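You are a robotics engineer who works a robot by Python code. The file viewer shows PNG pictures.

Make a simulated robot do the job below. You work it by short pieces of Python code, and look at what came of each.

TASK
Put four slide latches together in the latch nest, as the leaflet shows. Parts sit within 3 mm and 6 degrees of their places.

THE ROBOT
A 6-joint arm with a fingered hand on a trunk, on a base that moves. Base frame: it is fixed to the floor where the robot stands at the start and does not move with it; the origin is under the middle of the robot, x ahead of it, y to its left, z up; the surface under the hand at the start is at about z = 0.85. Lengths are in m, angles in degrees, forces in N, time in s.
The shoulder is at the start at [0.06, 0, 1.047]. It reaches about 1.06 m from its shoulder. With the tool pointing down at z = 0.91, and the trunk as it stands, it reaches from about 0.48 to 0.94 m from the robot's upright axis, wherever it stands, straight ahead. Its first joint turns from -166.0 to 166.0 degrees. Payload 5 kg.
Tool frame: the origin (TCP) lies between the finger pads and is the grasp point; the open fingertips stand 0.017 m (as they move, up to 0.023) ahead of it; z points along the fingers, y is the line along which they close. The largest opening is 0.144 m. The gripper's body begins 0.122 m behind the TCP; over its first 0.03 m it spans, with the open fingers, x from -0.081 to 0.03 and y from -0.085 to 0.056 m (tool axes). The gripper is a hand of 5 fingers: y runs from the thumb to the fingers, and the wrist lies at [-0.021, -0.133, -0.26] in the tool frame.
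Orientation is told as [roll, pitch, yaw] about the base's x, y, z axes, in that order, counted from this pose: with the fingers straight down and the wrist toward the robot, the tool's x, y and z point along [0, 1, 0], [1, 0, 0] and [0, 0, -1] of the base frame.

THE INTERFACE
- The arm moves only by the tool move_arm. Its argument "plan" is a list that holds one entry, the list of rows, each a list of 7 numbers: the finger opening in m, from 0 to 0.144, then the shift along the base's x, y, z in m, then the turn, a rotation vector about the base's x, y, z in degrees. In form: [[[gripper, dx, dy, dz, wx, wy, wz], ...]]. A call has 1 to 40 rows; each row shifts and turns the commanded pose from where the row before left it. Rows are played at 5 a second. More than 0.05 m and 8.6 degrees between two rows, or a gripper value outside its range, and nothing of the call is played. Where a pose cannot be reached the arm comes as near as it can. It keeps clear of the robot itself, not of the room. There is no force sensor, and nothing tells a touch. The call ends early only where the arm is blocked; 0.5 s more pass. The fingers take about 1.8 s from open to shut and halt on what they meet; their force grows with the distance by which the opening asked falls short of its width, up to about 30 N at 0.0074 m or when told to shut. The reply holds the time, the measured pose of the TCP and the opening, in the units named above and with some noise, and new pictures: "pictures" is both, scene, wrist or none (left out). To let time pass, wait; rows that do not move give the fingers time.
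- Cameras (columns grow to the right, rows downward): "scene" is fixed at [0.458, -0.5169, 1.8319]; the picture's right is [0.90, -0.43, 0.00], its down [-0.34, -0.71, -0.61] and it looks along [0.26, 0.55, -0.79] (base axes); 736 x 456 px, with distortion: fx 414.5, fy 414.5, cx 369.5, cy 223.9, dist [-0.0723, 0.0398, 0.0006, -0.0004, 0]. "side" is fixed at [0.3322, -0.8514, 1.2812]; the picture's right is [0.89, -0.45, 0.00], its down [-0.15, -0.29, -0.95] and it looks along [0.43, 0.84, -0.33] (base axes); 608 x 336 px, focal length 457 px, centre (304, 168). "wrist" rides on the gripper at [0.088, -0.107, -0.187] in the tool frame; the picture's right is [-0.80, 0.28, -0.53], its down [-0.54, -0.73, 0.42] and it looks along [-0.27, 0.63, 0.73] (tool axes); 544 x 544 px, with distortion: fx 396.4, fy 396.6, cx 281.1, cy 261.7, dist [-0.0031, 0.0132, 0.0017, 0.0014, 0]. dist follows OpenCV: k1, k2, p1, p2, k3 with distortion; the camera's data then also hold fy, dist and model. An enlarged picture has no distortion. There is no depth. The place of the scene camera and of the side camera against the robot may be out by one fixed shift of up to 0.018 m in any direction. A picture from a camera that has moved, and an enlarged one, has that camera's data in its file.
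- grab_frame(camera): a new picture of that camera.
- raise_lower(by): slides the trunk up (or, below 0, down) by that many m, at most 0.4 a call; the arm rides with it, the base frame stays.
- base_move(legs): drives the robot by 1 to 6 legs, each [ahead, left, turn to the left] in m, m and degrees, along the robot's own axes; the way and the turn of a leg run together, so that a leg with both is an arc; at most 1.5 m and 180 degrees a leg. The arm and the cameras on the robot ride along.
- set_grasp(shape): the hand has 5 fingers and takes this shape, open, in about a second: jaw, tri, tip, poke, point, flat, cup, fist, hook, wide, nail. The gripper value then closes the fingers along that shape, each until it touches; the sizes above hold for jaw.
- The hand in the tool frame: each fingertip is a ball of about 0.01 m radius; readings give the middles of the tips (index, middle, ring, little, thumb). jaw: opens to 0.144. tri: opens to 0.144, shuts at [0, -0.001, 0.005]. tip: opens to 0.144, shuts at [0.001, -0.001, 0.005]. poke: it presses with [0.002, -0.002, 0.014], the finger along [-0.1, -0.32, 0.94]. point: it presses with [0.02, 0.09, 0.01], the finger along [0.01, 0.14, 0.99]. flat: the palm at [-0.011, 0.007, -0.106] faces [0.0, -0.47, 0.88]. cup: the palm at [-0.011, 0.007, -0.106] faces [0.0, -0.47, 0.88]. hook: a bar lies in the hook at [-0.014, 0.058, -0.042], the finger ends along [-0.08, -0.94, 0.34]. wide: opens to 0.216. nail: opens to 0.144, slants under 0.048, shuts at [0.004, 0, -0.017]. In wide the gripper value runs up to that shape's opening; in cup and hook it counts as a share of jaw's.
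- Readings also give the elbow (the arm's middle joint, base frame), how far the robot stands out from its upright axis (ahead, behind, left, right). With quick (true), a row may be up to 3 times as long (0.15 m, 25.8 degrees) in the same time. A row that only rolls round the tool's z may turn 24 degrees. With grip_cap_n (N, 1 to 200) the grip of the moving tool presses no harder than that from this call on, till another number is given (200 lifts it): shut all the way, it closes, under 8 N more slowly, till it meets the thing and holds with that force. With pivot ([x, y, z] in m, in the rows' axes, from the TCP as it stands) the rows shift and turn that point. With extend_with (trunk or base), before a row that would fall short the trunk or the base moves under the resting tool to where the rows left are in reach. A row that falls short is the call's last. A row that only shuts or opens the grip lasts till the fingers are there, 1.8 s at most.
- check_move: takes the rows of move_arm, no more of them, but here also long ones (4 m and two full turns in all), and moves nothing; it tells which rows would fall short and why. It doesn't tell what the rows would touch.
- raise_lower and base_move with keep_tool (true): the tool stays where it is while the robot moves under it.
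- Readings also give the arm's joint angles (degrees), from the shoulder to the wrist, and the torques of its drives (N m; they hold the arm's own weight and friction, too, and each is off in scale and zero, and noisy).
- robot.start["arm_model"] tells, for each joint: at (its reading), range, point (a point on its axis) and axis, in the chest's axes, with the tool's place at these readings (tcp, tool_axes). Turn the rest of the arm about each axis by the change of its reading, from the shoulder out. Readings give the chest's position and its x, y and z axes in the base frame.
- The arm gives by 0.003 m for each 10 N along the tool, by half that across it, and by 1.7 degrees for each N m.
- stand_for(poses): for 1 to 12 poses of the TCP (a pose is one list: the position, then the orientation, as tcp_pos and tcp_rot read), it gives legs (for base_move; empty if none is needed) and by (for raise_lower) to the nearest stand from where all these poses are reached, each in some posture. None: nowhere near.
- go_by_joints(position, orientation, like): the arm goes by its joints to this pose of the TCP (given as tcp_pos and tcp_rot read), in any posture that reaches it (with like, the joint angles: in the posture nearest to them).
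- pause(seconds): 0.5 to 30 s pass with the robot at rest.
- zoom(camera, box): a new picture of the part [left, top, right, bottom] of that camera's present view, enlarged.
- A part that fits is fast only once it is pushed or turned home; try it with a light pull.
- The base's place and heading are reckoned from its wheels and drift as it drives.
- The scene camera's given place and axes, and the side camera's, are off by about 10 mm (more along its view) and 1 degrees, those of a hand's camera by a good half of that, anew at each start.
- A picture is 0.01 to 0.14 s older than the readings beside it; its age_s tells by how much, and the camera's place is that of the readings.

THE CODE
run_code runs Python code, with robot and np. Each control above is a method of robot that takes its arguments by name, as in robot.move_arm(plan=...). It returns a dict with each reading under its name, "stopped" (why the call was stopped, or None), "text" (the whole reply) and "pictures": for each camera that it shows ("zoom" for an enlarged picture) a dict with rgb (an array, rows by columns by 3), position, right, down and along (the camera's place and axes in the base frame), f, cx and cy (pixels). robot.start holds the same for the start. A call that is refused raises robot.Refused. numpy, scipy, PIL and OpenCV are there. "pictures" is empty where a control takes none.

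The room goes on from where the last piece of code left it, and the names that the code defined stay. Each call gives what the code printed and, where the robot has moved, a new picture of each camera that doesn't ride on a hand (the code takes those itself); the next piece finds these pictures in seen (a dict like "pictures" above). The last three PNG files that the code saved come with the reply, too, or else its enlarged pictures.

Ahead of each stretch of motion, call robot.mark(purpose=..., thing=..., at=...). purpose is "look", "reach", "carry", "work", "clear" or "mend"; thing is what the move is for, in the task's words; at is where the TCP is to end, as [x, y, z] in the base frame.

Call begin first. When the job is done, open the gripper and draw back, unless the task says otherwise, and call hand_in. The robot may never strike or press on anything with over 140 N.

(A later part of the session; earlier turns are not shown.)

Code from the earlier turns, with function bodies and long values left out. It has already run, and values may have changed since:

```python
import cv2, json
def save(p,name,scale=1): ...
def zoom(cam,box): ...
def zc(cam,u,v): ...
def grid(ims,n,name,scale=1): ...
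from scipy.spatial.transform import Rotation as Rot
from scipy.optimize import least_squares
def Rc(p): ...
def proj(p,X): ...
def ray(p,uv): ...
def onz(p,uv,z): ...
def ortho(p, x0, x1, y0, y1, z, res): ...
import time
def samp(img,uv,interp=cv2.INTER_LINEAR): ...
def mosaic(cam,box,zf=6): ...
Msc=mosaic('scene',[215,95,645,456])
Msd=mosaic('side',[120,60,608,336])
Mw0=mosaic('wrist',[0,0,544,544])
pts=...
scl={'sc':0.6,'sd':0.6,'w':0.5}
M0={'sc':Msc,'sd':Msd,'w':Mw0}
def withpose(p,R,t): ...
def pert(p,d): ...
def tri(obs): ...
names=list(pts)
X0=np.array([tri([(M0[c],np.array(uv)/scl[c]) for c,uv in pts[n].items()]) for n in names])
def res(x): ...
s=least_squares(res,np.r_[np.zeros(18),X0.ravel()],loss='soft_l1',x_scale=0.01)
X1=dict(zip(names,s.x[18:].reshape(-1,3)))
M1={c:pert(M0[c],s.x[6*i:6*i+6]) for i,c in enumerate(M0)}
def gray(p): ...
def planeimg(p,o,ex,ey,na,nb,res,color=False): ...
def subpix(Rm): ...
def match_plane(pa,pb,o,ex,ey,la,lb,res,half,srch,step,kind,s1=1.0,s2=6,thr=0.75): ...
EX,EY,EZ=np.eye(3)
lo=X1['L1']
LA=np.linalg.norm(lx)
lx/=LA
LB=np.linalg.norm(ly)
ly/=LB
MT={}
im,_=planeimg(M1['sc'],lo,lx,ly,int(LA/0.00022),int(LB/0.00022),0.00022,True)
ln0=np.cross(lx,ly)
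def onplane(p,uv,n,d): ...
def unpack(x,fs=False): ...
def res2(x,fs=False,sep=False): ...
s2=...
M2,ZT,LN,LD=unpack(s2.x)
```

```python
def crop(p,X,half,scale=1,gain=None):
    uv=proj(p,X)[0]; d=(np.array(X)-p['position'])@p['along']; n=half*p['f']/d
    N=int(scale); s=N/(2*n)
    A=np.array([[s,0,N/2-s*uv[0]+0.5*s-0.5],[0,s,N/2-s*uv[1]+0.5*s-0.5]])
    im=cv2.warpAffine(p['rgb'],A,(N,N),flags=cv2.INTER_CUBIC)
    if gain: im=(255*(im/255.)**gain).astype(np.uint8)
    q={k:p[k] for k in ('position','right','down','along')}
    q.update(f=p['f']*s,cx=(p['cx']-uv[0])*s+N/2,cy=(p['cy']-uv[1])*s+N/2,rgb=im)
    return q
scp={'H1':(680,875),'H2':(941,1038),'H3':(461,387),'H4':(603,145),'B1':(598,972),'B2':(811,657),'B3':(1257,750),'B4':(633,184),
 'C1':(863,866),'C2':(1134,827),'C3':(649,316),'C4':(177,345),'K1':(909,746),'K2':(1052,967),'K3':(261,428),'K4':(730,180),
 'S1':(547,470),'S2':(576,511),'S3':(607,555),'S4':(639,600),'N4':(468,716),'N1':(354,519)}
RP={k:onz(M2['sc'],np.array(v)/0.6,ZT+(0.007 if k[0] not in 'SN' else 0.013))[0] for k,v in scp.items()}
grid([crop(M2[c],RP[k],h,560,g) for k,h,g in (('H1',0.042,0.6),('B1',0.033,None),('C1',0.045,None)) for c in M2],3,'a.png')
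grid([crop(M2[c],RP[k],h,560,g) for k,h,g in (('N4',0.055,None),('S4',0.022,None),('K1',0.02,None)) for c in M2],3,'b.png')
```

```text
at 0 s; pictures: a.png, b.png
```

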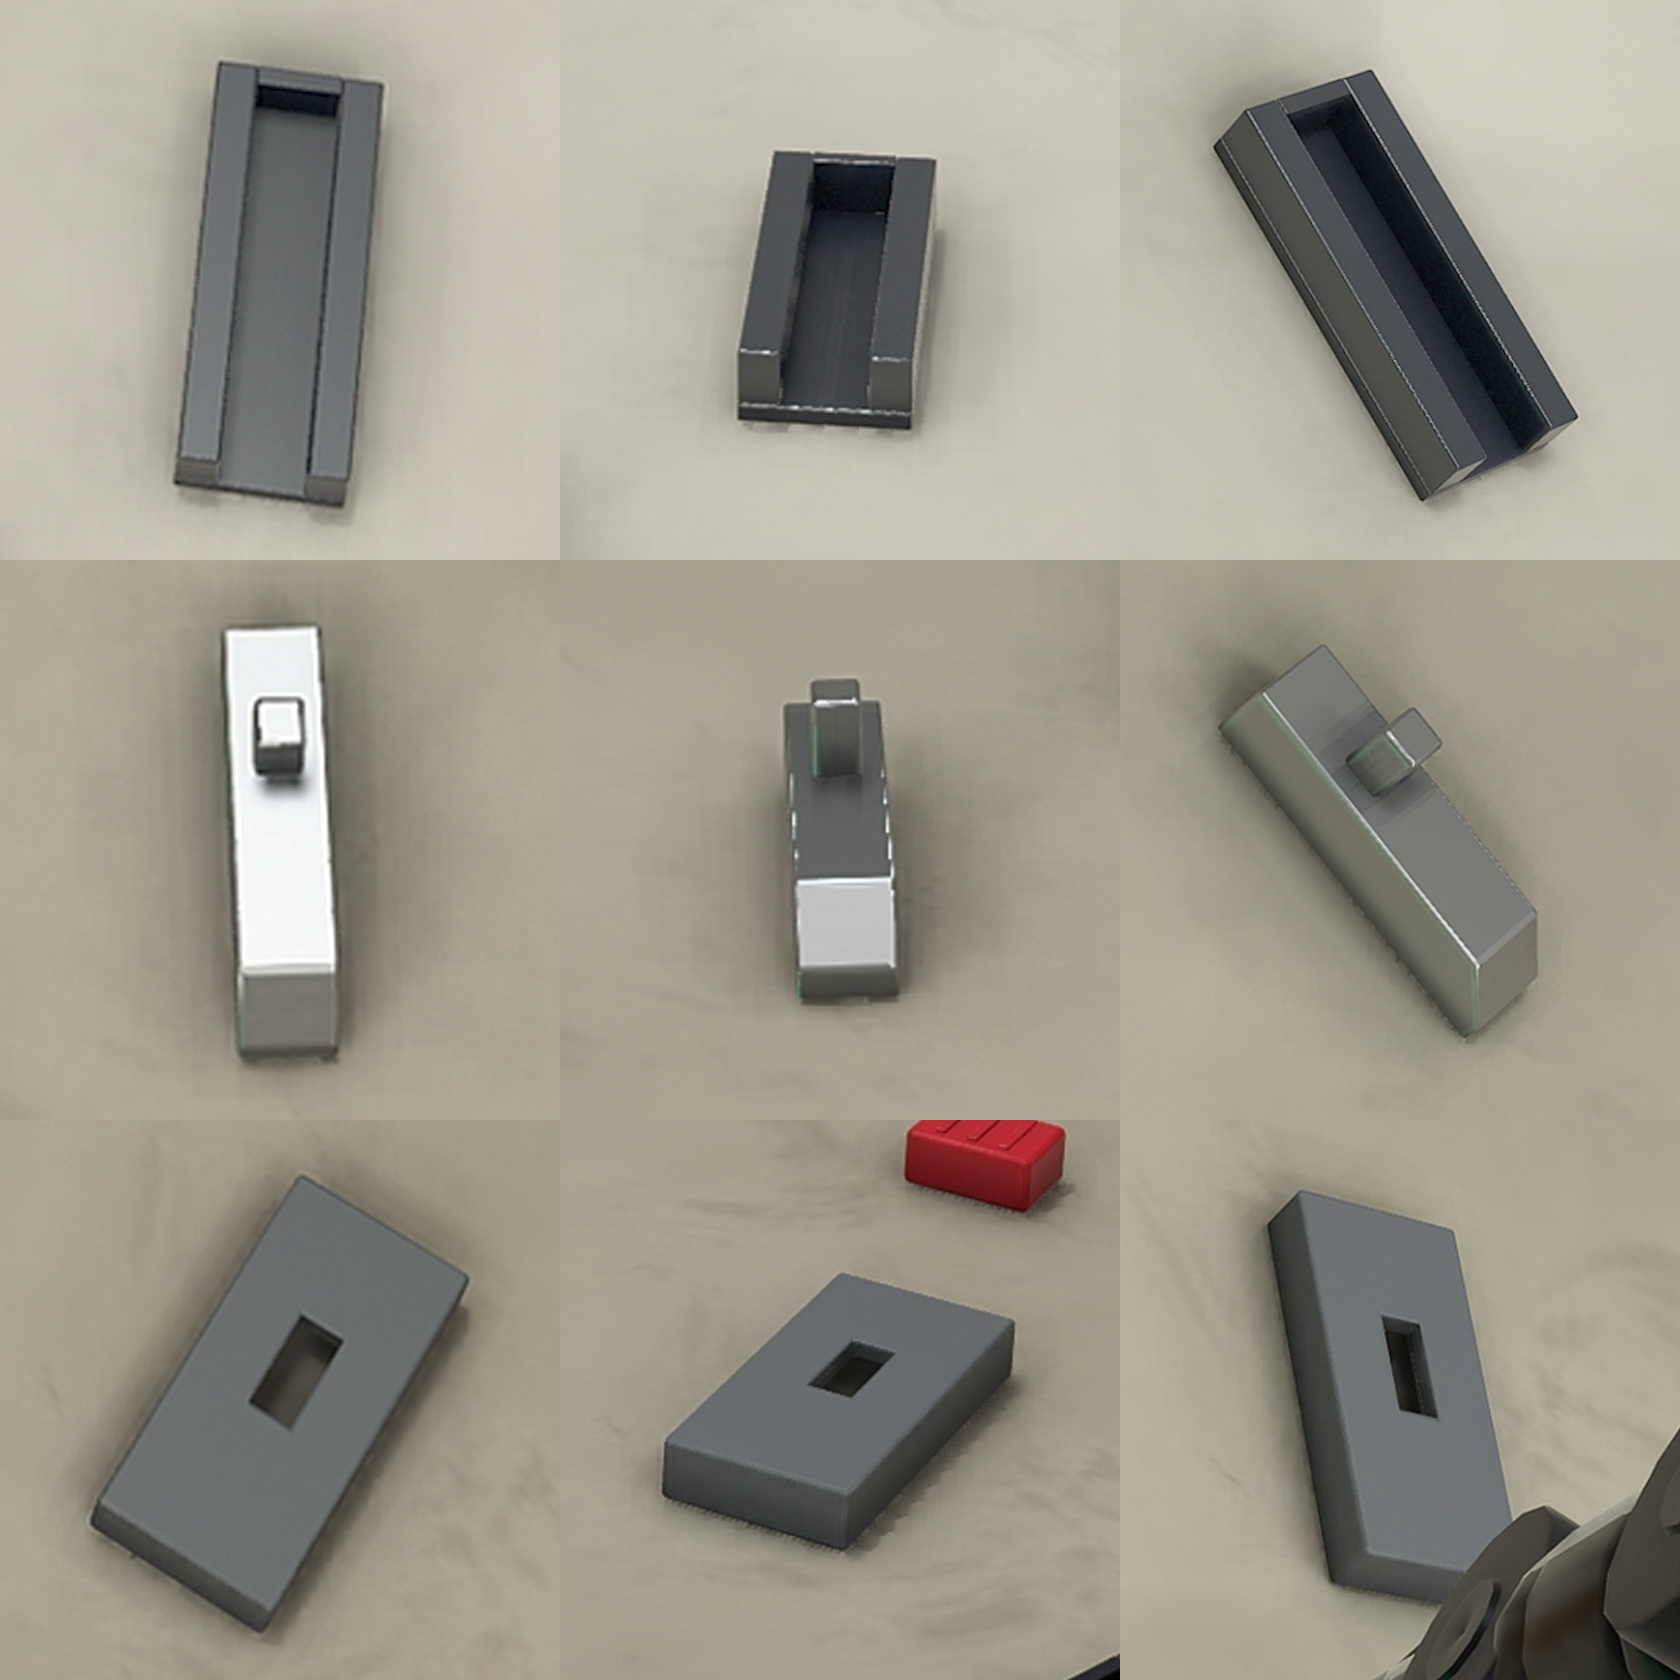

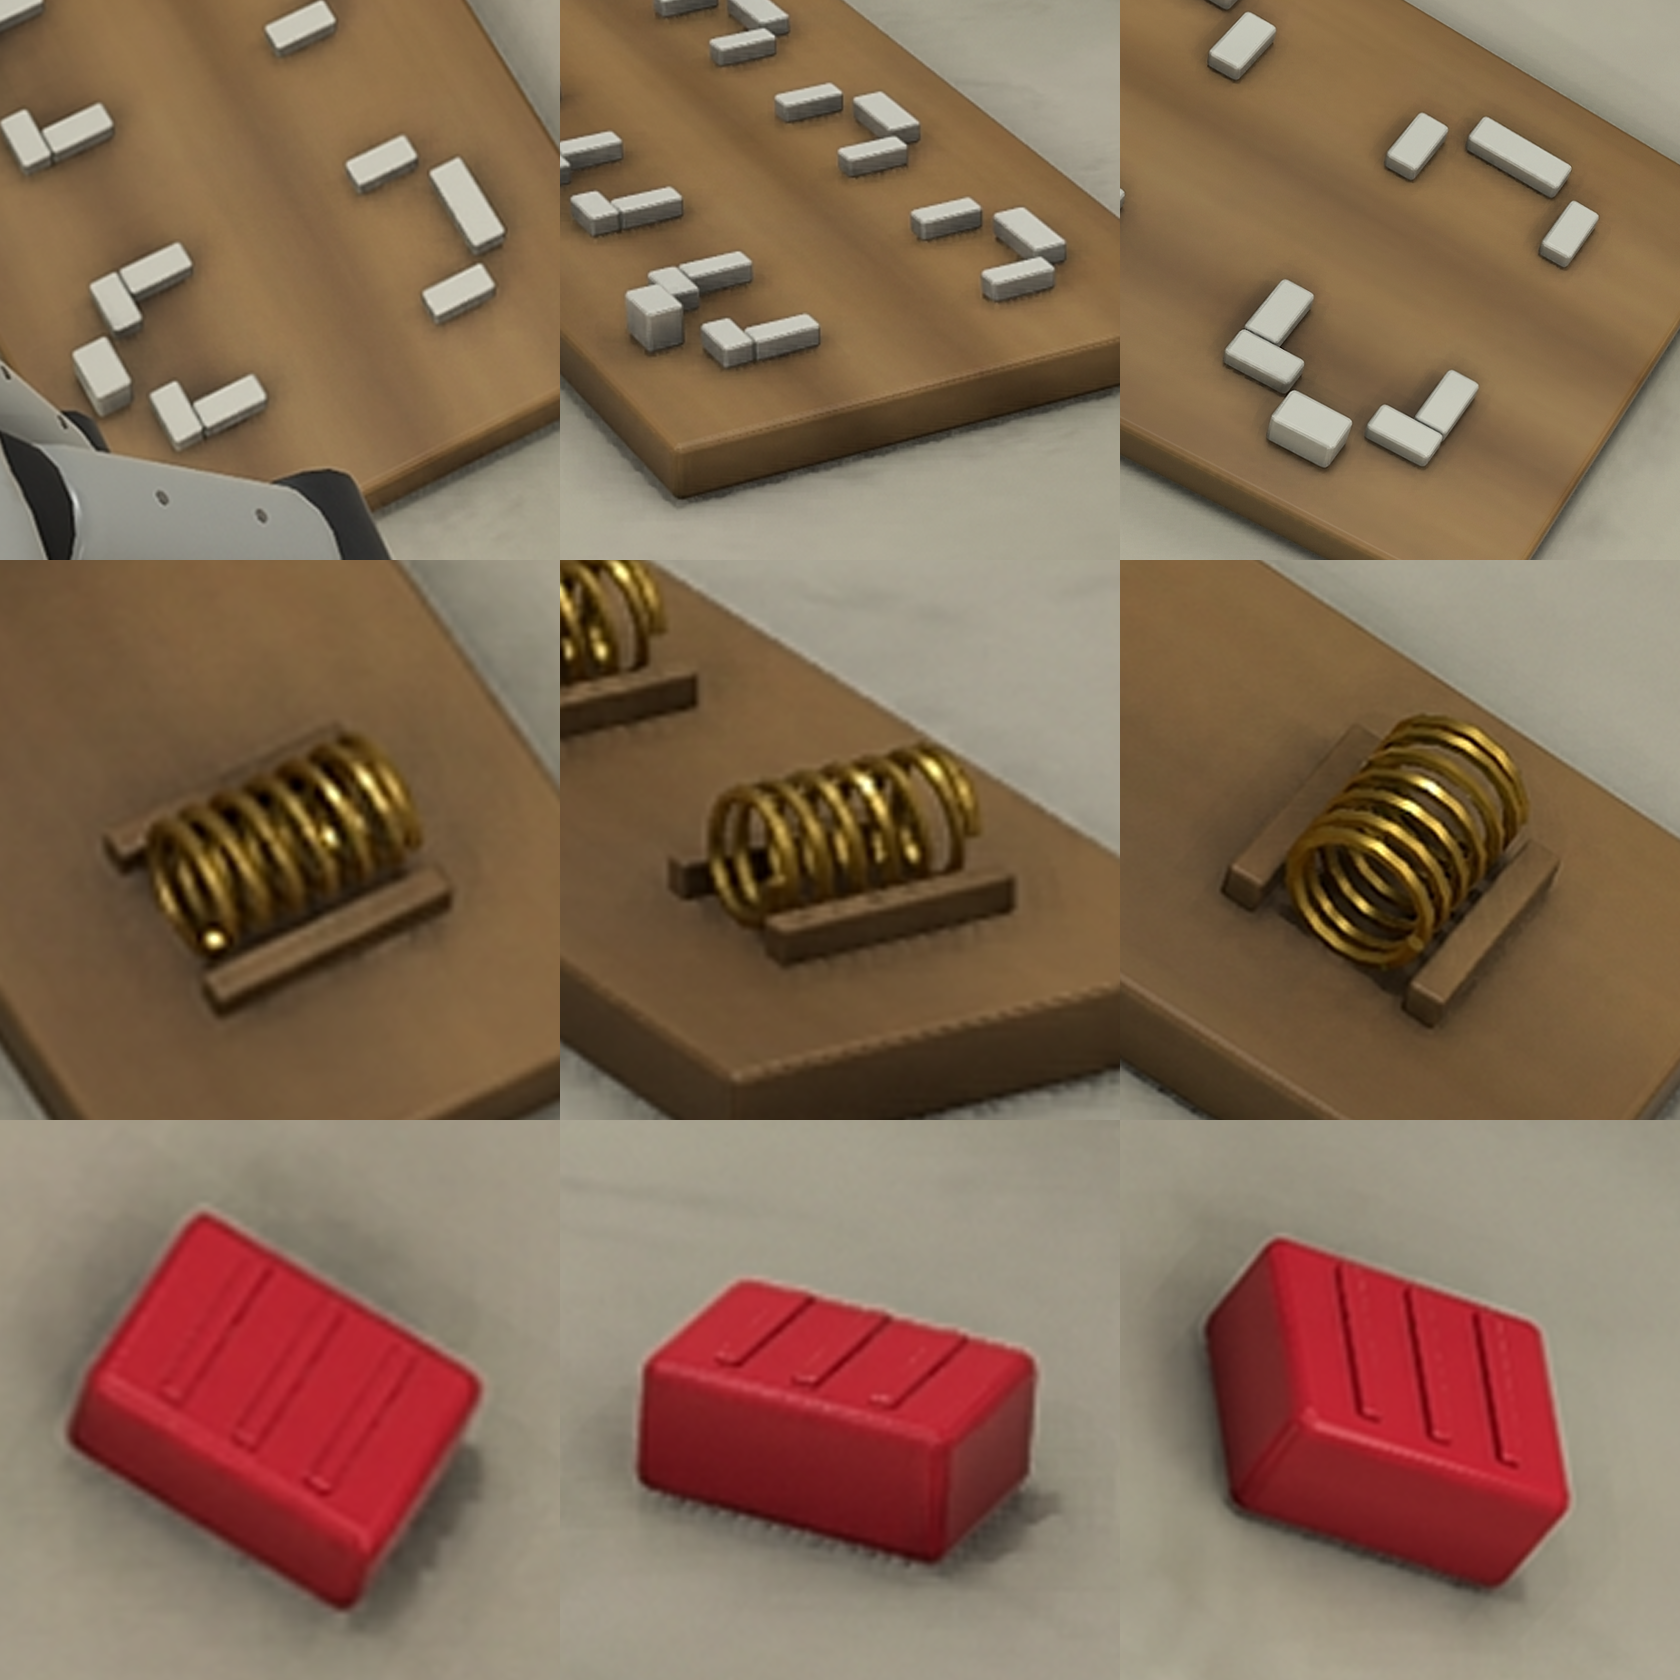

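```python
lib=r'''
from scipy.spatial import ConvexHull
def prism(prof,y0,y1,r=0.0):
    # prof: convex polygon in (x,z), counter-clockwise seen with x right, z up
    prof=np.array(prof,float); n=len(prof); E=[]; N=[]
    for i in range(n):
        d=prof[(i+1)%n]-prof[i]; v=np.array([d[1],0,-d[0]]); N.append(v/np.linalg.norm(v))
    P=lambda i,y:np.array([prof[i%n,0],y,prof[i%n,1]])
    for i in range(n):
        E.append((P(i,y0),P(i+1,y0),N[i],-EY,r)); E.append((P(i,y1),P(i+1,y1),N[i],EY,r)); E.append((P(i,y0),P(i,y1),N[i-1],N[i],r))
    pl=[np.r_[N[i],N[i]@P(i,0)] for i in range(n)]+[np.r_[-EY,-y0],np.r_[EY,y1]]
    return np.array(pl),E
def box(x0,x1,y0,y1,z0,z1,r=0.0): return prism([(x0,z0),(x1,z0),(x1,z1),(x0,z1)],y0,y1,r)
def ed(a,b,n1,n2,r=0.0): return (np.array(a,float),np.array(b,float),np.array(n1,float),np.array(n2,float),r)
def m_H(d):
    L,W,H,c,fl,rw=[d['H'+k] for k in ('L','W','H','c','fl','rw')]; r=0.0004
    S=[box(-L/2,L/2,c/2,W/2,0,H)[0],box(-L/2,L/2,-W/2,-c/2,0,H)[0],box(-L/2,L/2,-W/2,W/2,0,fl)[0],box(L/2-rw,L/2,-W/2,W/2,0,H)[0]]
    E=[e for e in box(-L/2,L/2,-W/2,W/2,0,H,r)[1] if not(e[0][0]<0 and e[1][0]<0 and e[0][2]>0 and e[1][2]>0)]
    for s in (1,-1):
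        E+=[ed((-L/2,s*c/2,H),(L/2-rw,s*c/2,H),EZ,-s*EY,r),ed((-L/2,s*c/2,H),(-L/2,s*W/2,H),EZ,-EX,r),ed((-L/2,s*c/2,fl),(-L/2,s*c/2,H),-s*EY,-EX,r)]
    E+=[ed((L/2-rw,-c/2,H),(L/2-rw,c/2,H),EZ,-EX,r),ed((-L/2,-c/2,fl),(-L/2,c/2,fl),EZ,-EX,r)]
    return S,E
def m_B(d):
    L,W,H,cl,ch,px,pw,ph=[d['B'+k] for k in ('L','W','H','cl','ch','px','pw','ph')]; r=0.0005
    a,E=prism([(-L/2,0),(L/2,0),(L/2,H),(-L/2+cl,H),(-L/2,ch)],-W/2,W/2,r)
    b,E2=box(px-pw/2,px+pw/2,-pw/2,pw/2,H,ph,r)
    return [a,b],E+[e for e in E2 if max(e[0][2],e[1][2])>H+1e-6]
def m_C(d):
    L,W,H,s0,s1,sw=[d['C'+k] for k in ('L','W','H','s0','s1','sw')]
    a,E=box(-L/2,L/2,-W/2,W/2,0,H,0.0007)
    E=[e for e in E if not(e[0][0]<0 and e[1][0]<0 and e[0][2]==0 and e[1][2]==0)]
    for s in (1,-1): E+=[ed((s0,s*sw/2,H),(s1,s*sw/2,H),EZ,-s*EY),ed((-L/2,s*0.009,0),(-L/2,s*W/2,0),-EZ,-EX,0.0007)]
    E+=[ed((s0,-sw/2,H),(s0,sw/2,H),EZ,EX),ed((s1,-sw/2,H),(s1,sw/2,H),EZ,-EX)]
    return [a],E
def m_K(d):
    L,W,H=[d['K'+k] for k in 'LWH']; a,E=box(-L/2,L/2,-W/2,W/2,0,H,0.001); return [a],E
def m_N(d,ks=(0,1,2,3),board=True):
    g=lambda k:d['N'+k]; S=[];E=[]; r=0.0005
    for k in ks:
        y=(1.5-k)*g('p'); B=[]
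        for s in (1,-1):
            sy=lambda a,b:sorted([y+s*a,y+s*b])
            B+=[(g('a0'),g('a1'),*sy(g('w'),g('w2')),0,g('h')),(-g('a1'),-g('a0'),*sy(g('w'),g('w2')),0,g('h')),(-g('l2'),-g('l'),*sy(g('f0'),g('f1')),0,g('h'))]
        B+=[(g('l'),g('l2'),y-g('rw'),y+g('rw'),0,g('h')),(g('s0'),g('s1'),y-g('sw'),y+g('sw'),0,g('sh'))]
        for b in B:
            a,e=box(*b,r); S.append(a); E+=[q for q in e if max(q[0][2],q[1][2])>1e-6]
    if board:
        a,e=box(g('x0'),g('x1'),-g('y'),g('y'),-g('t'),0,0.001); S.append(a); E+=[q for q in e if max(q[0][2],q[1][2])>-1e-6]
    return S,E
MODEL={'H':m_H,'B':m_B,'C':m_C,'K':m_K,'N':m_N}
def T4(R,t):
    T=np.eye(4); T[:3,:3]=R; T[:3,3]=t; return T
def Rz(a): return Rot.from_euler('z',a,degrees=True).as_matrix()
def Txy(x,y,z,a): return T4(Rz(a),[x,y,z])
def ap(T,X): return np.asarray(X)@T[:3,:3].T+T[:3,3]
inv=np.linalg.inv
def hidden(S,c,P,sh=0.00025):
    D=c-P; hid=np.zeros(len(P),bool)
    for pl in S:
        n=pl[:,:3]; a=P@n.T-(pl[:,3]-sh); b=D@n.T
        with np.errstate(divide='ignore',invalid='ignore'): t=-a/b
        t0=np.where(b<0,t,-np.inf).max(1); t1=np.where(b>0,t,np.inf).min(1)
        hid|=(np.maximum(t0,0)<np.minimum(t1,1))
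    return hid
def edgepts(E,c,idx,u):
    A=np.array([e[0] for e in E])[idx];B=np.array([e[1] for e in E])[idx];n1=np.array([e[2] for e in E])[idx];n2=np.array([e[3] for e in E])[idx];r=np.array([e[4] for e in E])[idx][:,None]
    P=A+(B-A)*u[:,None]; t=B-A; t/=np.linalg.norm(t,axis=1)[:,None]; v=c-P; v/=np.linalg.norm(v,axis=1)[:,None]
    f1=(n1*v).sum(1); f2=(n2*v).sum(1); sil=(f1*f2<0)
    bis=n1+n2; ax=P-r*bis/(1+(n1*n2).sum(1))[:,None]; bis/=np.linalg.norm(bis,axis=1)[:,None]
    m=np.cross(t,v); m/=np.linalg.norm(m,axis=1)[:,None]+1e-12; m*=np.sign((m*bis).sum(1))[:,None]
    Q=ax+r*np.where(sil[:,None],m,bis)
    return P,Q,t,sil,np.maximum(f1,f2)>0,np.minimum(np.abs(f1),np.abs(f2))
def sample(SE,T,p,step=0.0015,occ=None):
    S,E=SE; c=ap(inv(T),p['position']); idx=[];u=[]
    for i,e in enumerate(E):
        l=np.linalg.norm(e[1]-e[0]); m=min(0.0009,l*0.3); n=max(1,min(int((l-2*m)/step)+1,40))
        idx+=[i]*n; u+=list(np.linspace(m/l,1-m/l,n)) if n>1 else [0.5]
    idx=np.array(idx);u=np.array(u); P,Q,t,sil,vis,gr=edgepts(E,c,idx,u)
    k=np.where(vis)[0]; k=k[~hidden(S,c,P[k])]
    if occ is not None and len(k): k=k[~occ(p,ap(T,Q[k]))]
    if len(k):
        W=ap(T,Q[k]); uv=proj(p,W); h,w=p['rgb'].shape[:2]
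        ok=(uv[:,0]>8)&(uv[:,1]>8)&(uv[:,0]<w-8)&(uv[:,1]<h-8)&((W-p['position'])@p['along']>0.02)
        if 'mask' in p: ok[ok]&=p['mask'][uv[ok,1].astype(int),uv[ok,0].astype(int)]
        k=k[ok]
    return idx[k],u[k]
def colimg(p):
    if '_c' not in p: p['_c']=cv2.GaussianBlur((255*(p['rgb']/np.float32(255))**0.7).astype(np.float32),(0,0),0.7)
    return p['_c']
def search(SE,T,p,rng,step=0.0015,occ=None,thr=2.0):
    idx,u=sample(SE,T,p,step,occ)
    if len(idx)==0: return None
    c=ap(inv(T),p['position']); P,Q,t,sil,vis,gr=edgepts(SE[1],c,idx,u)
    W=ap(T,Q); uv=proj(p,W); tt=proj(p,ap(T,Q+1e-4*t))-uv; tt/=np.linalg.norm(tt,axis=1)[:,None]; nn=np.c_[-tt[:,1],tt[:,0]]
    mpp=((W-p['position'])@p['along'])/p['f']; R=max(rng/np.median(mpp),2.0); ss=np.arange(-np.ceil(R)-1,np.ceil(R)+1.01,0.5)
    pr=0
    for o in (-1.5,0,1.5): pr=pr+samp(colimg(p),uv[:,None]+ss[None,:,None]*nn[:,None]+o*tt[:,None])/3
    g=np.sqrt(((pr[:,2:]-pr[:,:-2])**2).mean(2)); s=ss[1:-1]
    pk=np.zeros_like(g,bool); pk[:,1:-1]=(g[:,1:-1]>=g[:,:-2])&(g[:,1:-1]>g[:,2:])
    sc=np.where(pk,g*np.exp(-0.5*(s/(0.7*R))**2),0); j=sc.argmax(1); ii=np.arange(len(j)); j=j.clip(1,len(s)-2)
    a,b,cc=g[ii,j-1],g[ii,j],g[ii,j+1]; off=s[j]+0.25*(a-cc)/np.minimum(a-2*b+cc,-1e-6)
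    ok=(sc.max(1)>0)&(b>thr)
    w=np.sqrt(np.clip(b/15,0.1,1))*np.where(sil,1,0.6)*np.where(gr<0.12,0.5,1)
    return dict(idx=idx[ok],u=u[ok],uv=(uv+off[:,None]*nn)[ok],n=nn[ok],w=w[ok],mpp=mpp[ok])
def eres(SE,T,p,o):
    Q=edgepts(SE[1],ap(inv(T),p['position']),o['idx'],o['u'])[1]
    return ((proj(p,ap(T,Q))-o['uv'])*o['n']).sum(1)*o['w']/np.hypot(0.5,0.00008/o['mpp'])
def fit(build,x0,rngs=(0.003,0.002,0.0012,0.0008,0.0006),prior=None,step=0.0015,xs=0.001):
    # build(x) -> list of (SE,T,p,occ)
    x=np.array(x0,float)
    for rg in rngs:
        O=[search(SE,T,p,rg,step,occ) for SE,T,p,occ in build(x)]
        def f(x):
            r=[eres(SE,T,p,o) for (SE,T,p,occ),o in zip(build(x),O) if o is not None and len(o['idx'])]
            return np.concatenate(r+([prior(x)] if prior else []))
        s=least_squares(f,x,loss='cauchy',f_scale=max(1,rg/0.0008),x_scale=xs,max_nfev=12); x=s.x
    r=f(x)
    try: sd=np.sqrt(np.diag(inv(s.jac.T@s.jac)))
    except Exception: sd=None
    return x,dict(n=len(r),mad=round(float(1.48*np.median(np.abs(r))),2),inl=round(float((np.abs(r)<1.5).mean()),2),sd=sd)
def draw(p,items,X,half,N=560,gain=None,occ=None):
    q=crop(p,X,half,N,gain); im=q['rgb'].copy()
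    for k,(SE,T) in enumerate(items):
        idx,u=sample(SE,T,q,half/45,occ)
        if len(idx)==0: continue
        for a in proj(q,ap(T,edgepts(SE[1],ap(inv(T),q['position']),idx,u)[1])):
            cv2.circle(im,(int((a[0]-.5)*16),int((a[1]-.5)*16)),16,[(0,255,0),(0,255,255),(255,0,255),(255,255,0)][k%4],-1,cv2.LINE_AA,4)
    return im
'''
open('lib.py','w').write(lib); exec(lib)
D={k:v/1000 for k,v in dict(HL=64,HW=24,HH=12.5,Hc=12.5,Hfl=3,Hrw=3,BL=48,BW=11,BH=11,Bcl=8,Bch=4,Bpx=10,Bpw=5.5,Bph=21,CL=69,CW=30,CH=10,Cs0=-11,Cs1=4,Csw=7.5,KL=22,KW=17,KH=10,
 Np=68,Na0=20,Na1=33,Nw=13,Nw2=18.5,Nh=4,Nl=33,Nl2=38.5,Nf0=7.5,Nf1=18.5,Nrw=10,Ns0=-48,Ns1=-41,Nsw=5.5,Nsh=9,Nx0=-58,Nx1=58,Ny=147,Nt=10).items()}
# front, rear points in the scene mosaic (display px)
fr={'H1':((677,916),(685,829)),'H2':((978,1072),(907,995)),'H3':((455,359),(466,410)),'H4':((574,148),(632,135)),
'B1':((599,1005),(597,935)),'B2':((790,636),(834,670)),'B3':((1290,762),(1228,729)),'B4':((630,198),(638,166)),
'C1':((885,819),(841,905)),'C2':((1089,802),(1182,845)),'C3':((638,338),(661,287)),'C4':((193,315),(162,371)),
'K1':((895,735),(923,750)),'K2':((1037,956),(1068,975)),'K3':((249,430),(272,418)),'K4':((719,177),(741,177))}
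PP={}
for k,(a,b) in fr.items():
    A,B=onz(M2['sc'],np.array([a,b])/0.6,ZT+0.0105); c=(A+B)/2; PP[k]=np.r_[c[:2],np.degrees(np.arctan2(*(B-A)[1::-1]))]
c=onz(M2['sc'],np.array([(273,509),(403,456),(574,733)])/0.6,ZT+0.011); PP['N']=np.r_[((c[0]+c[2])/2)[:2],np.degrees(np.arctan2(*(c[1]-c[0])[1::-1]))]
def TP(k): return Txy(PP[k][0],PP[k][1],ZT+(D['Nt'] if k=='N' else 0),PP[k][2])
grid([draw(M2['sc'],[(MODEL[k[0]](D),TP(k))],TP(k)[:3,3],0.045,400) for k in fr],4,'a.png')
save(draw(M2['sc'],[(m_N(D),TP('N'))],TP('N')[:3,3],0.15,1400),'b.png')
```

```text
at 0 s; pictures: a.png, b.png
```

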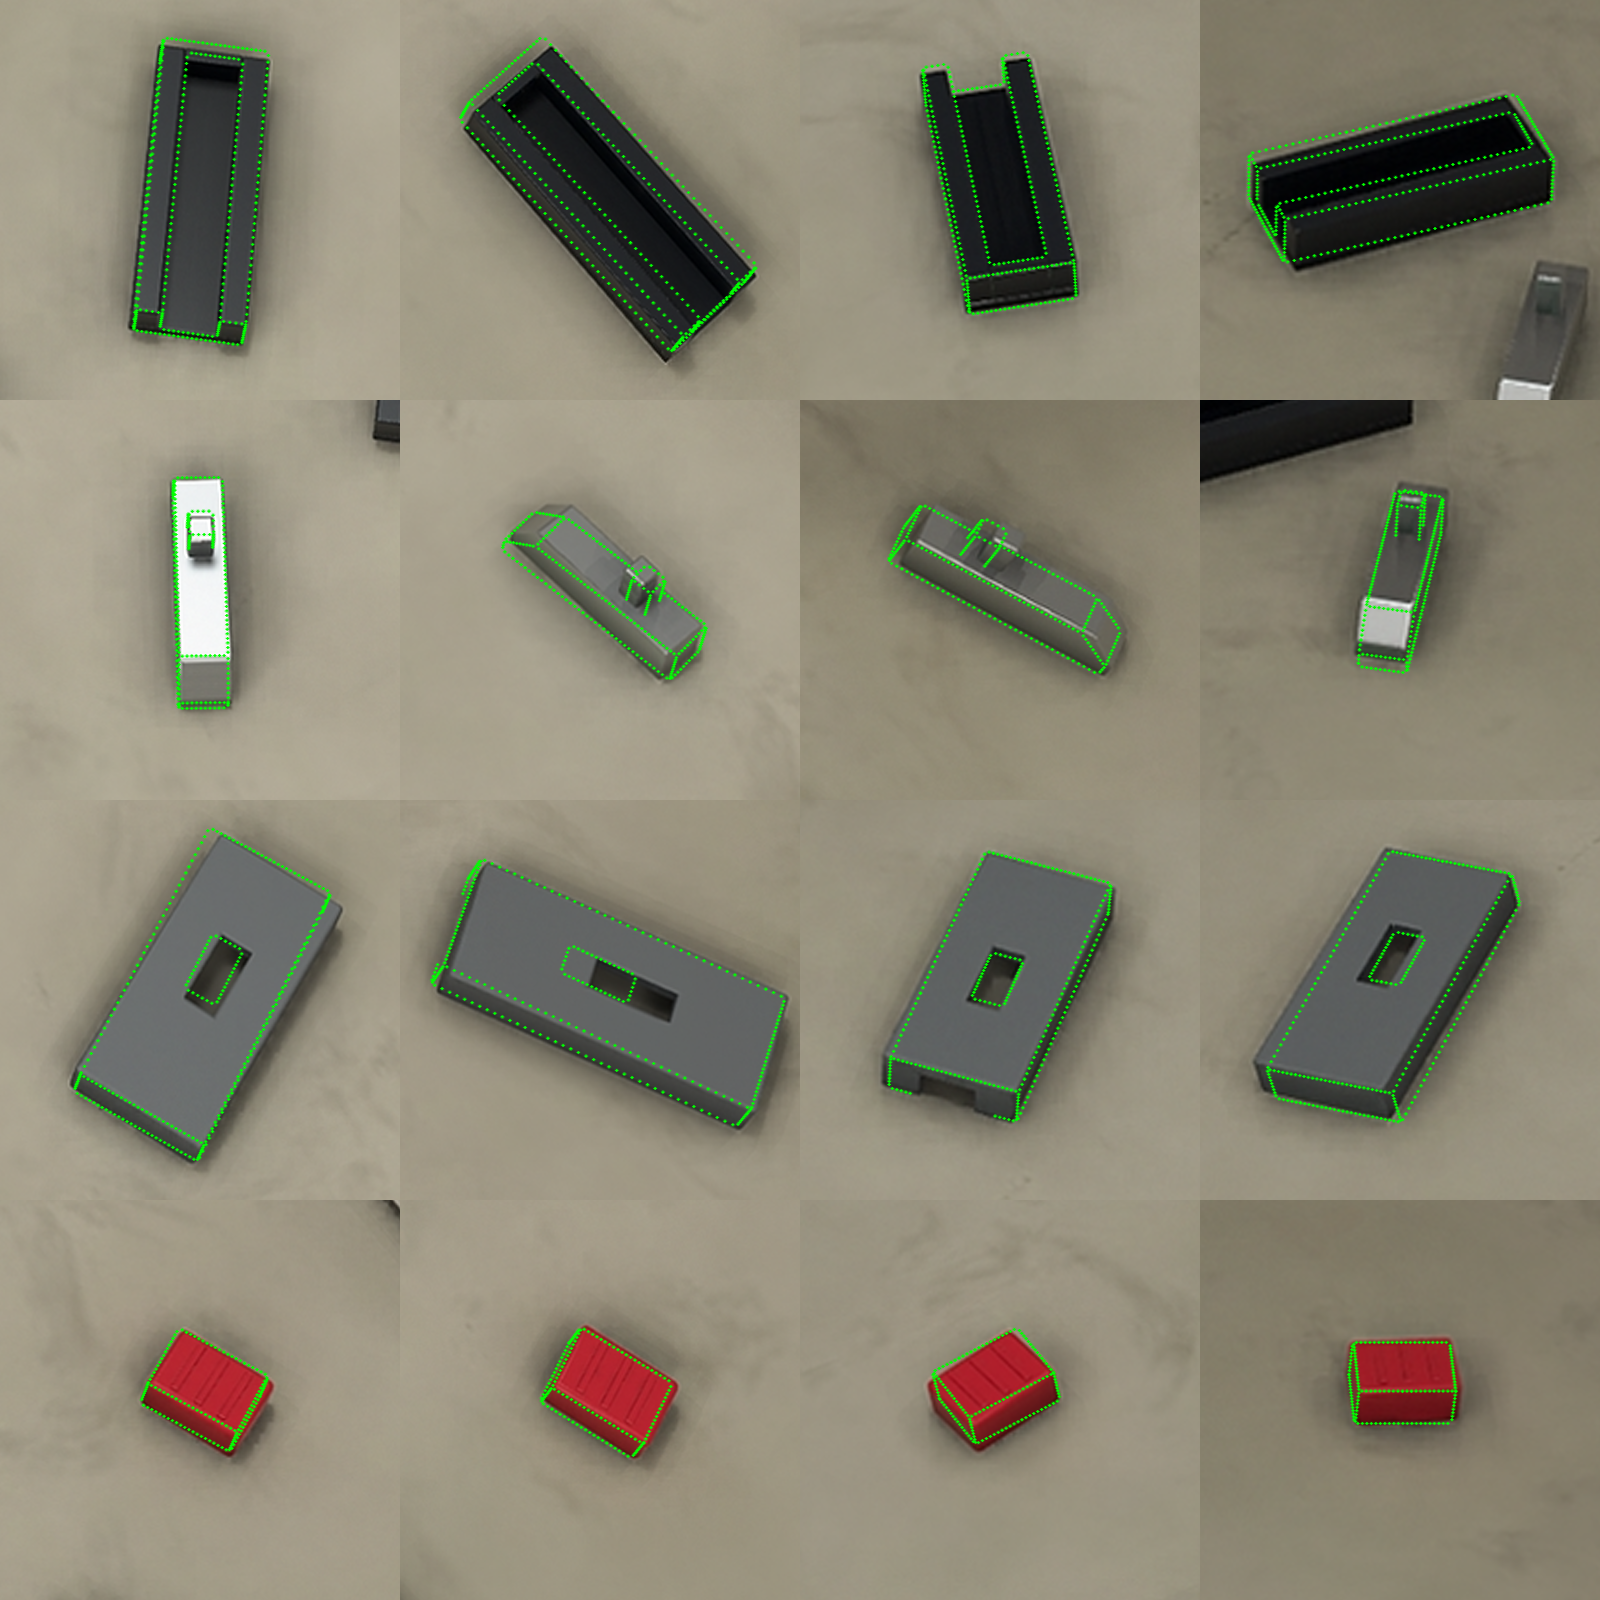

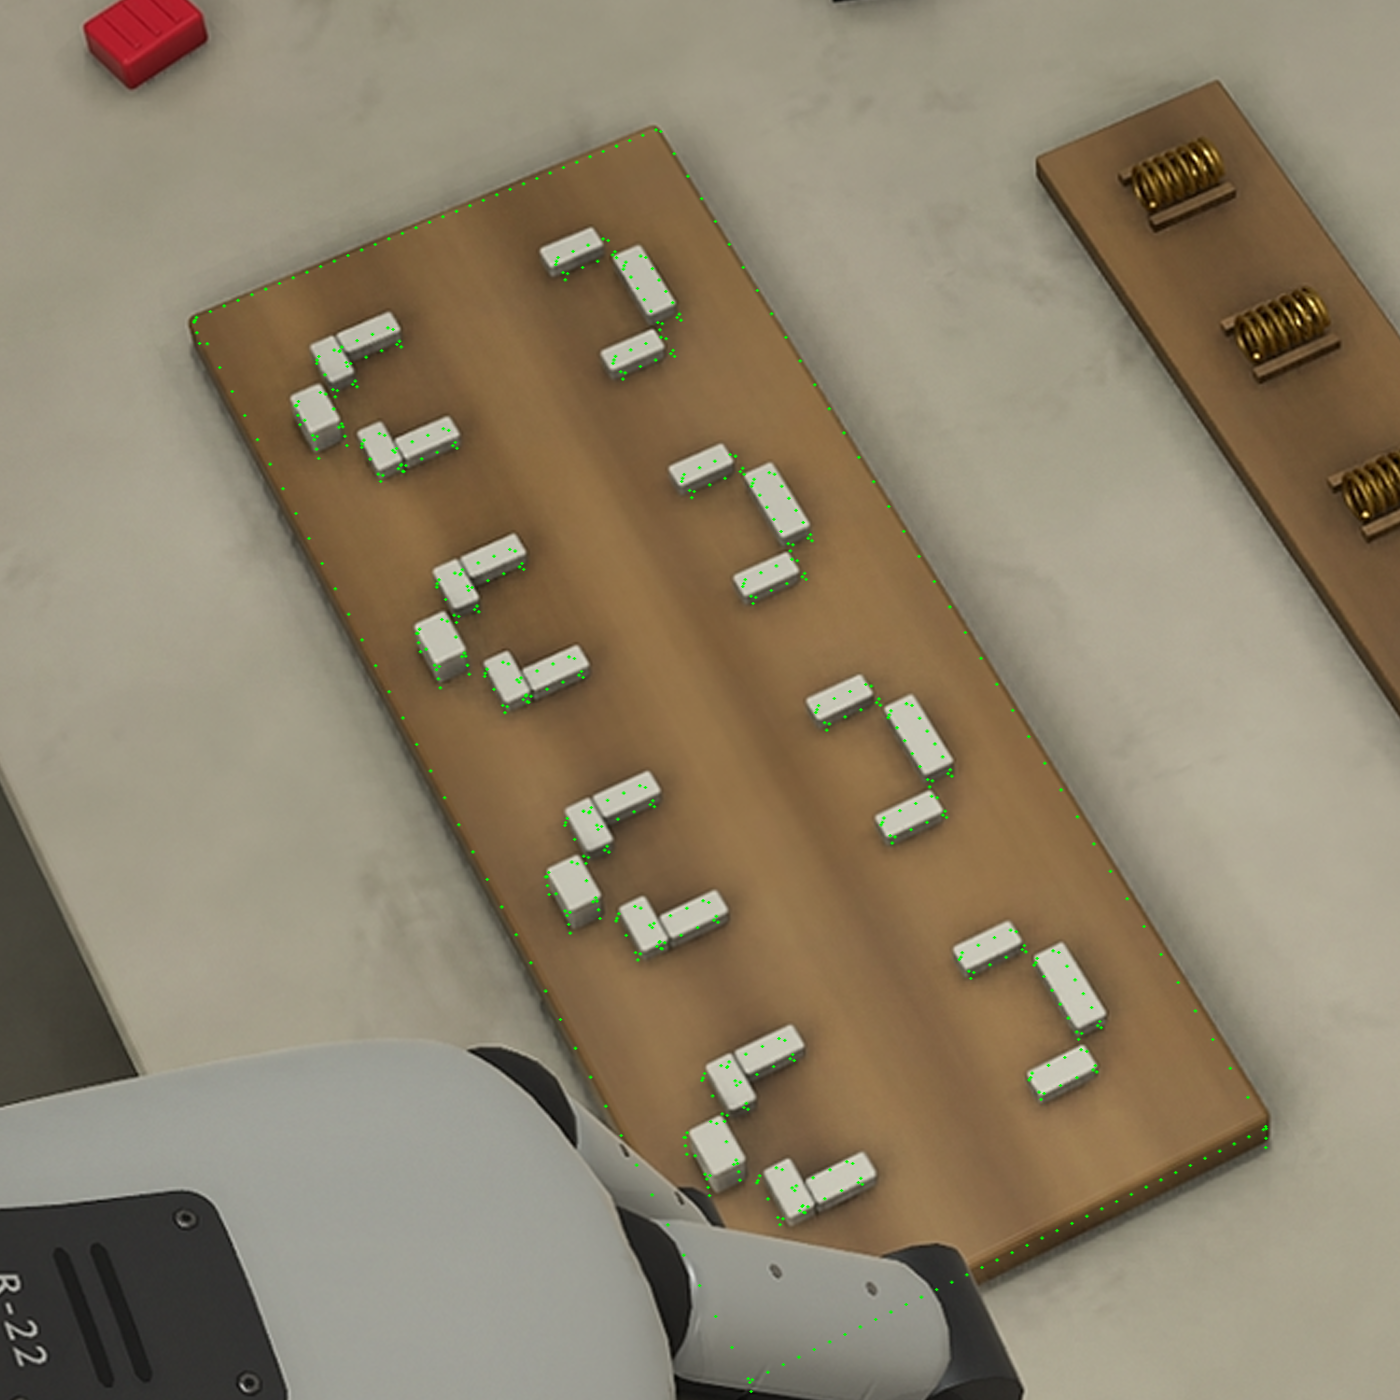

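```python
PP['C2'][2]+=180
for c in M2: colimg(M2[c])
D.update(Nt=0.0115,HL=0.063,KL=0.023,CW=0.031,Cs1=0.005,Csw=0.008)
seenw={'H1','B1','B2','B3','C1','C2','K1','N'}
def fitkind(t,keys,rngs,dims=True):
    dk=[k for k in D if k[0]==t] if dims else []
    if t=='N' and dims: dk=[k for k in dk]
    def build(x):
        d=dict(D); d.update(zip(dk,x[:len(dk)])); SE=MODEL[t](d); out=[]
        for i,k in enumerate(keys):
            v=x[len(dk)+3*i:][:3]; T=Txy(v[0],v[1],ZT+(d['Nt'] if t=='N' else 0),v[2]*2000)
            out+=[(SE,T,M2[c],None) for c in M2 if c!='w' or k in seenw]
        return out
    x0=np.r_[[D[k] for k in dk],np.concatenate([PP[k]*[1,1,1/2000] for k in keys])]
    x,info=fit(build,x0,rngs,prior=lambda x:(x-x0)/0.002)
    D.update(zip(dk,x[:len(dk)]))
    for i,k in enumerate(keys): PP[k]=x[len(dk)+3*i:][:3]*[1,1,2000]
    print(t,{k:round(float(D[k]*1000),2) for k in dk},info['n'],info['mad'],info['inl'])
t0=time.time()
for t in 'HBCK':
    ks=[t+str(i) for i in (1,2,3,4)]
    fitkind(t,ks,(0.003,0.002,0.0015),False); fitkind(t,ks,(0.0015,0.001,0.0008,0.0006))
print(time.time()-t0)
grid([draw(M2['sc'],[(MODEL[k[0]](D),TP(k))],TP(k)[:3,3],0.045,400) for k in fr],4,'a.png')
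grid([draw(M2['sd'],[(MODEL[k[0]](D),TP(k))],TP(k)[:3,3],0.045,400) for k in fr],4,'b.png')
```

```text
H {} 2570 1.3 0.75
H {'HL': 62.58, 'HW': 25.3, 'HH': 11.68, 'Hc': 12.75, 'Hfl': 2.7, 'Hrw': 2.97} 2548 0.35 0.98
B {} 1720 1.34 0.68
B {'BL': 46.93, 'BW': 11.48, 'BH': 11.94, 'Bcl': 6.39, 'Bch': 4.16, 'Bpx': 8.34, 'Bpw': 5.77, 'Bph': 22.0} 1718 0.56 0.95
C {} 2229 0.95 0.76
C {'CL': 68.49, 'CW': 31.23, 'CH': 10.64, 'Cs0': -12.23, 'Cs1': 5.82, 'Csw': 7.52} 2244 0.53 0.97
K {} 874 1.06 0.81
K {'KL': 23.11, 'KW': 17.35, 'KH': 10.37} 872 0.75 0.95
20.433041095733643
at 0 s; pictures: a.png, b.png
```

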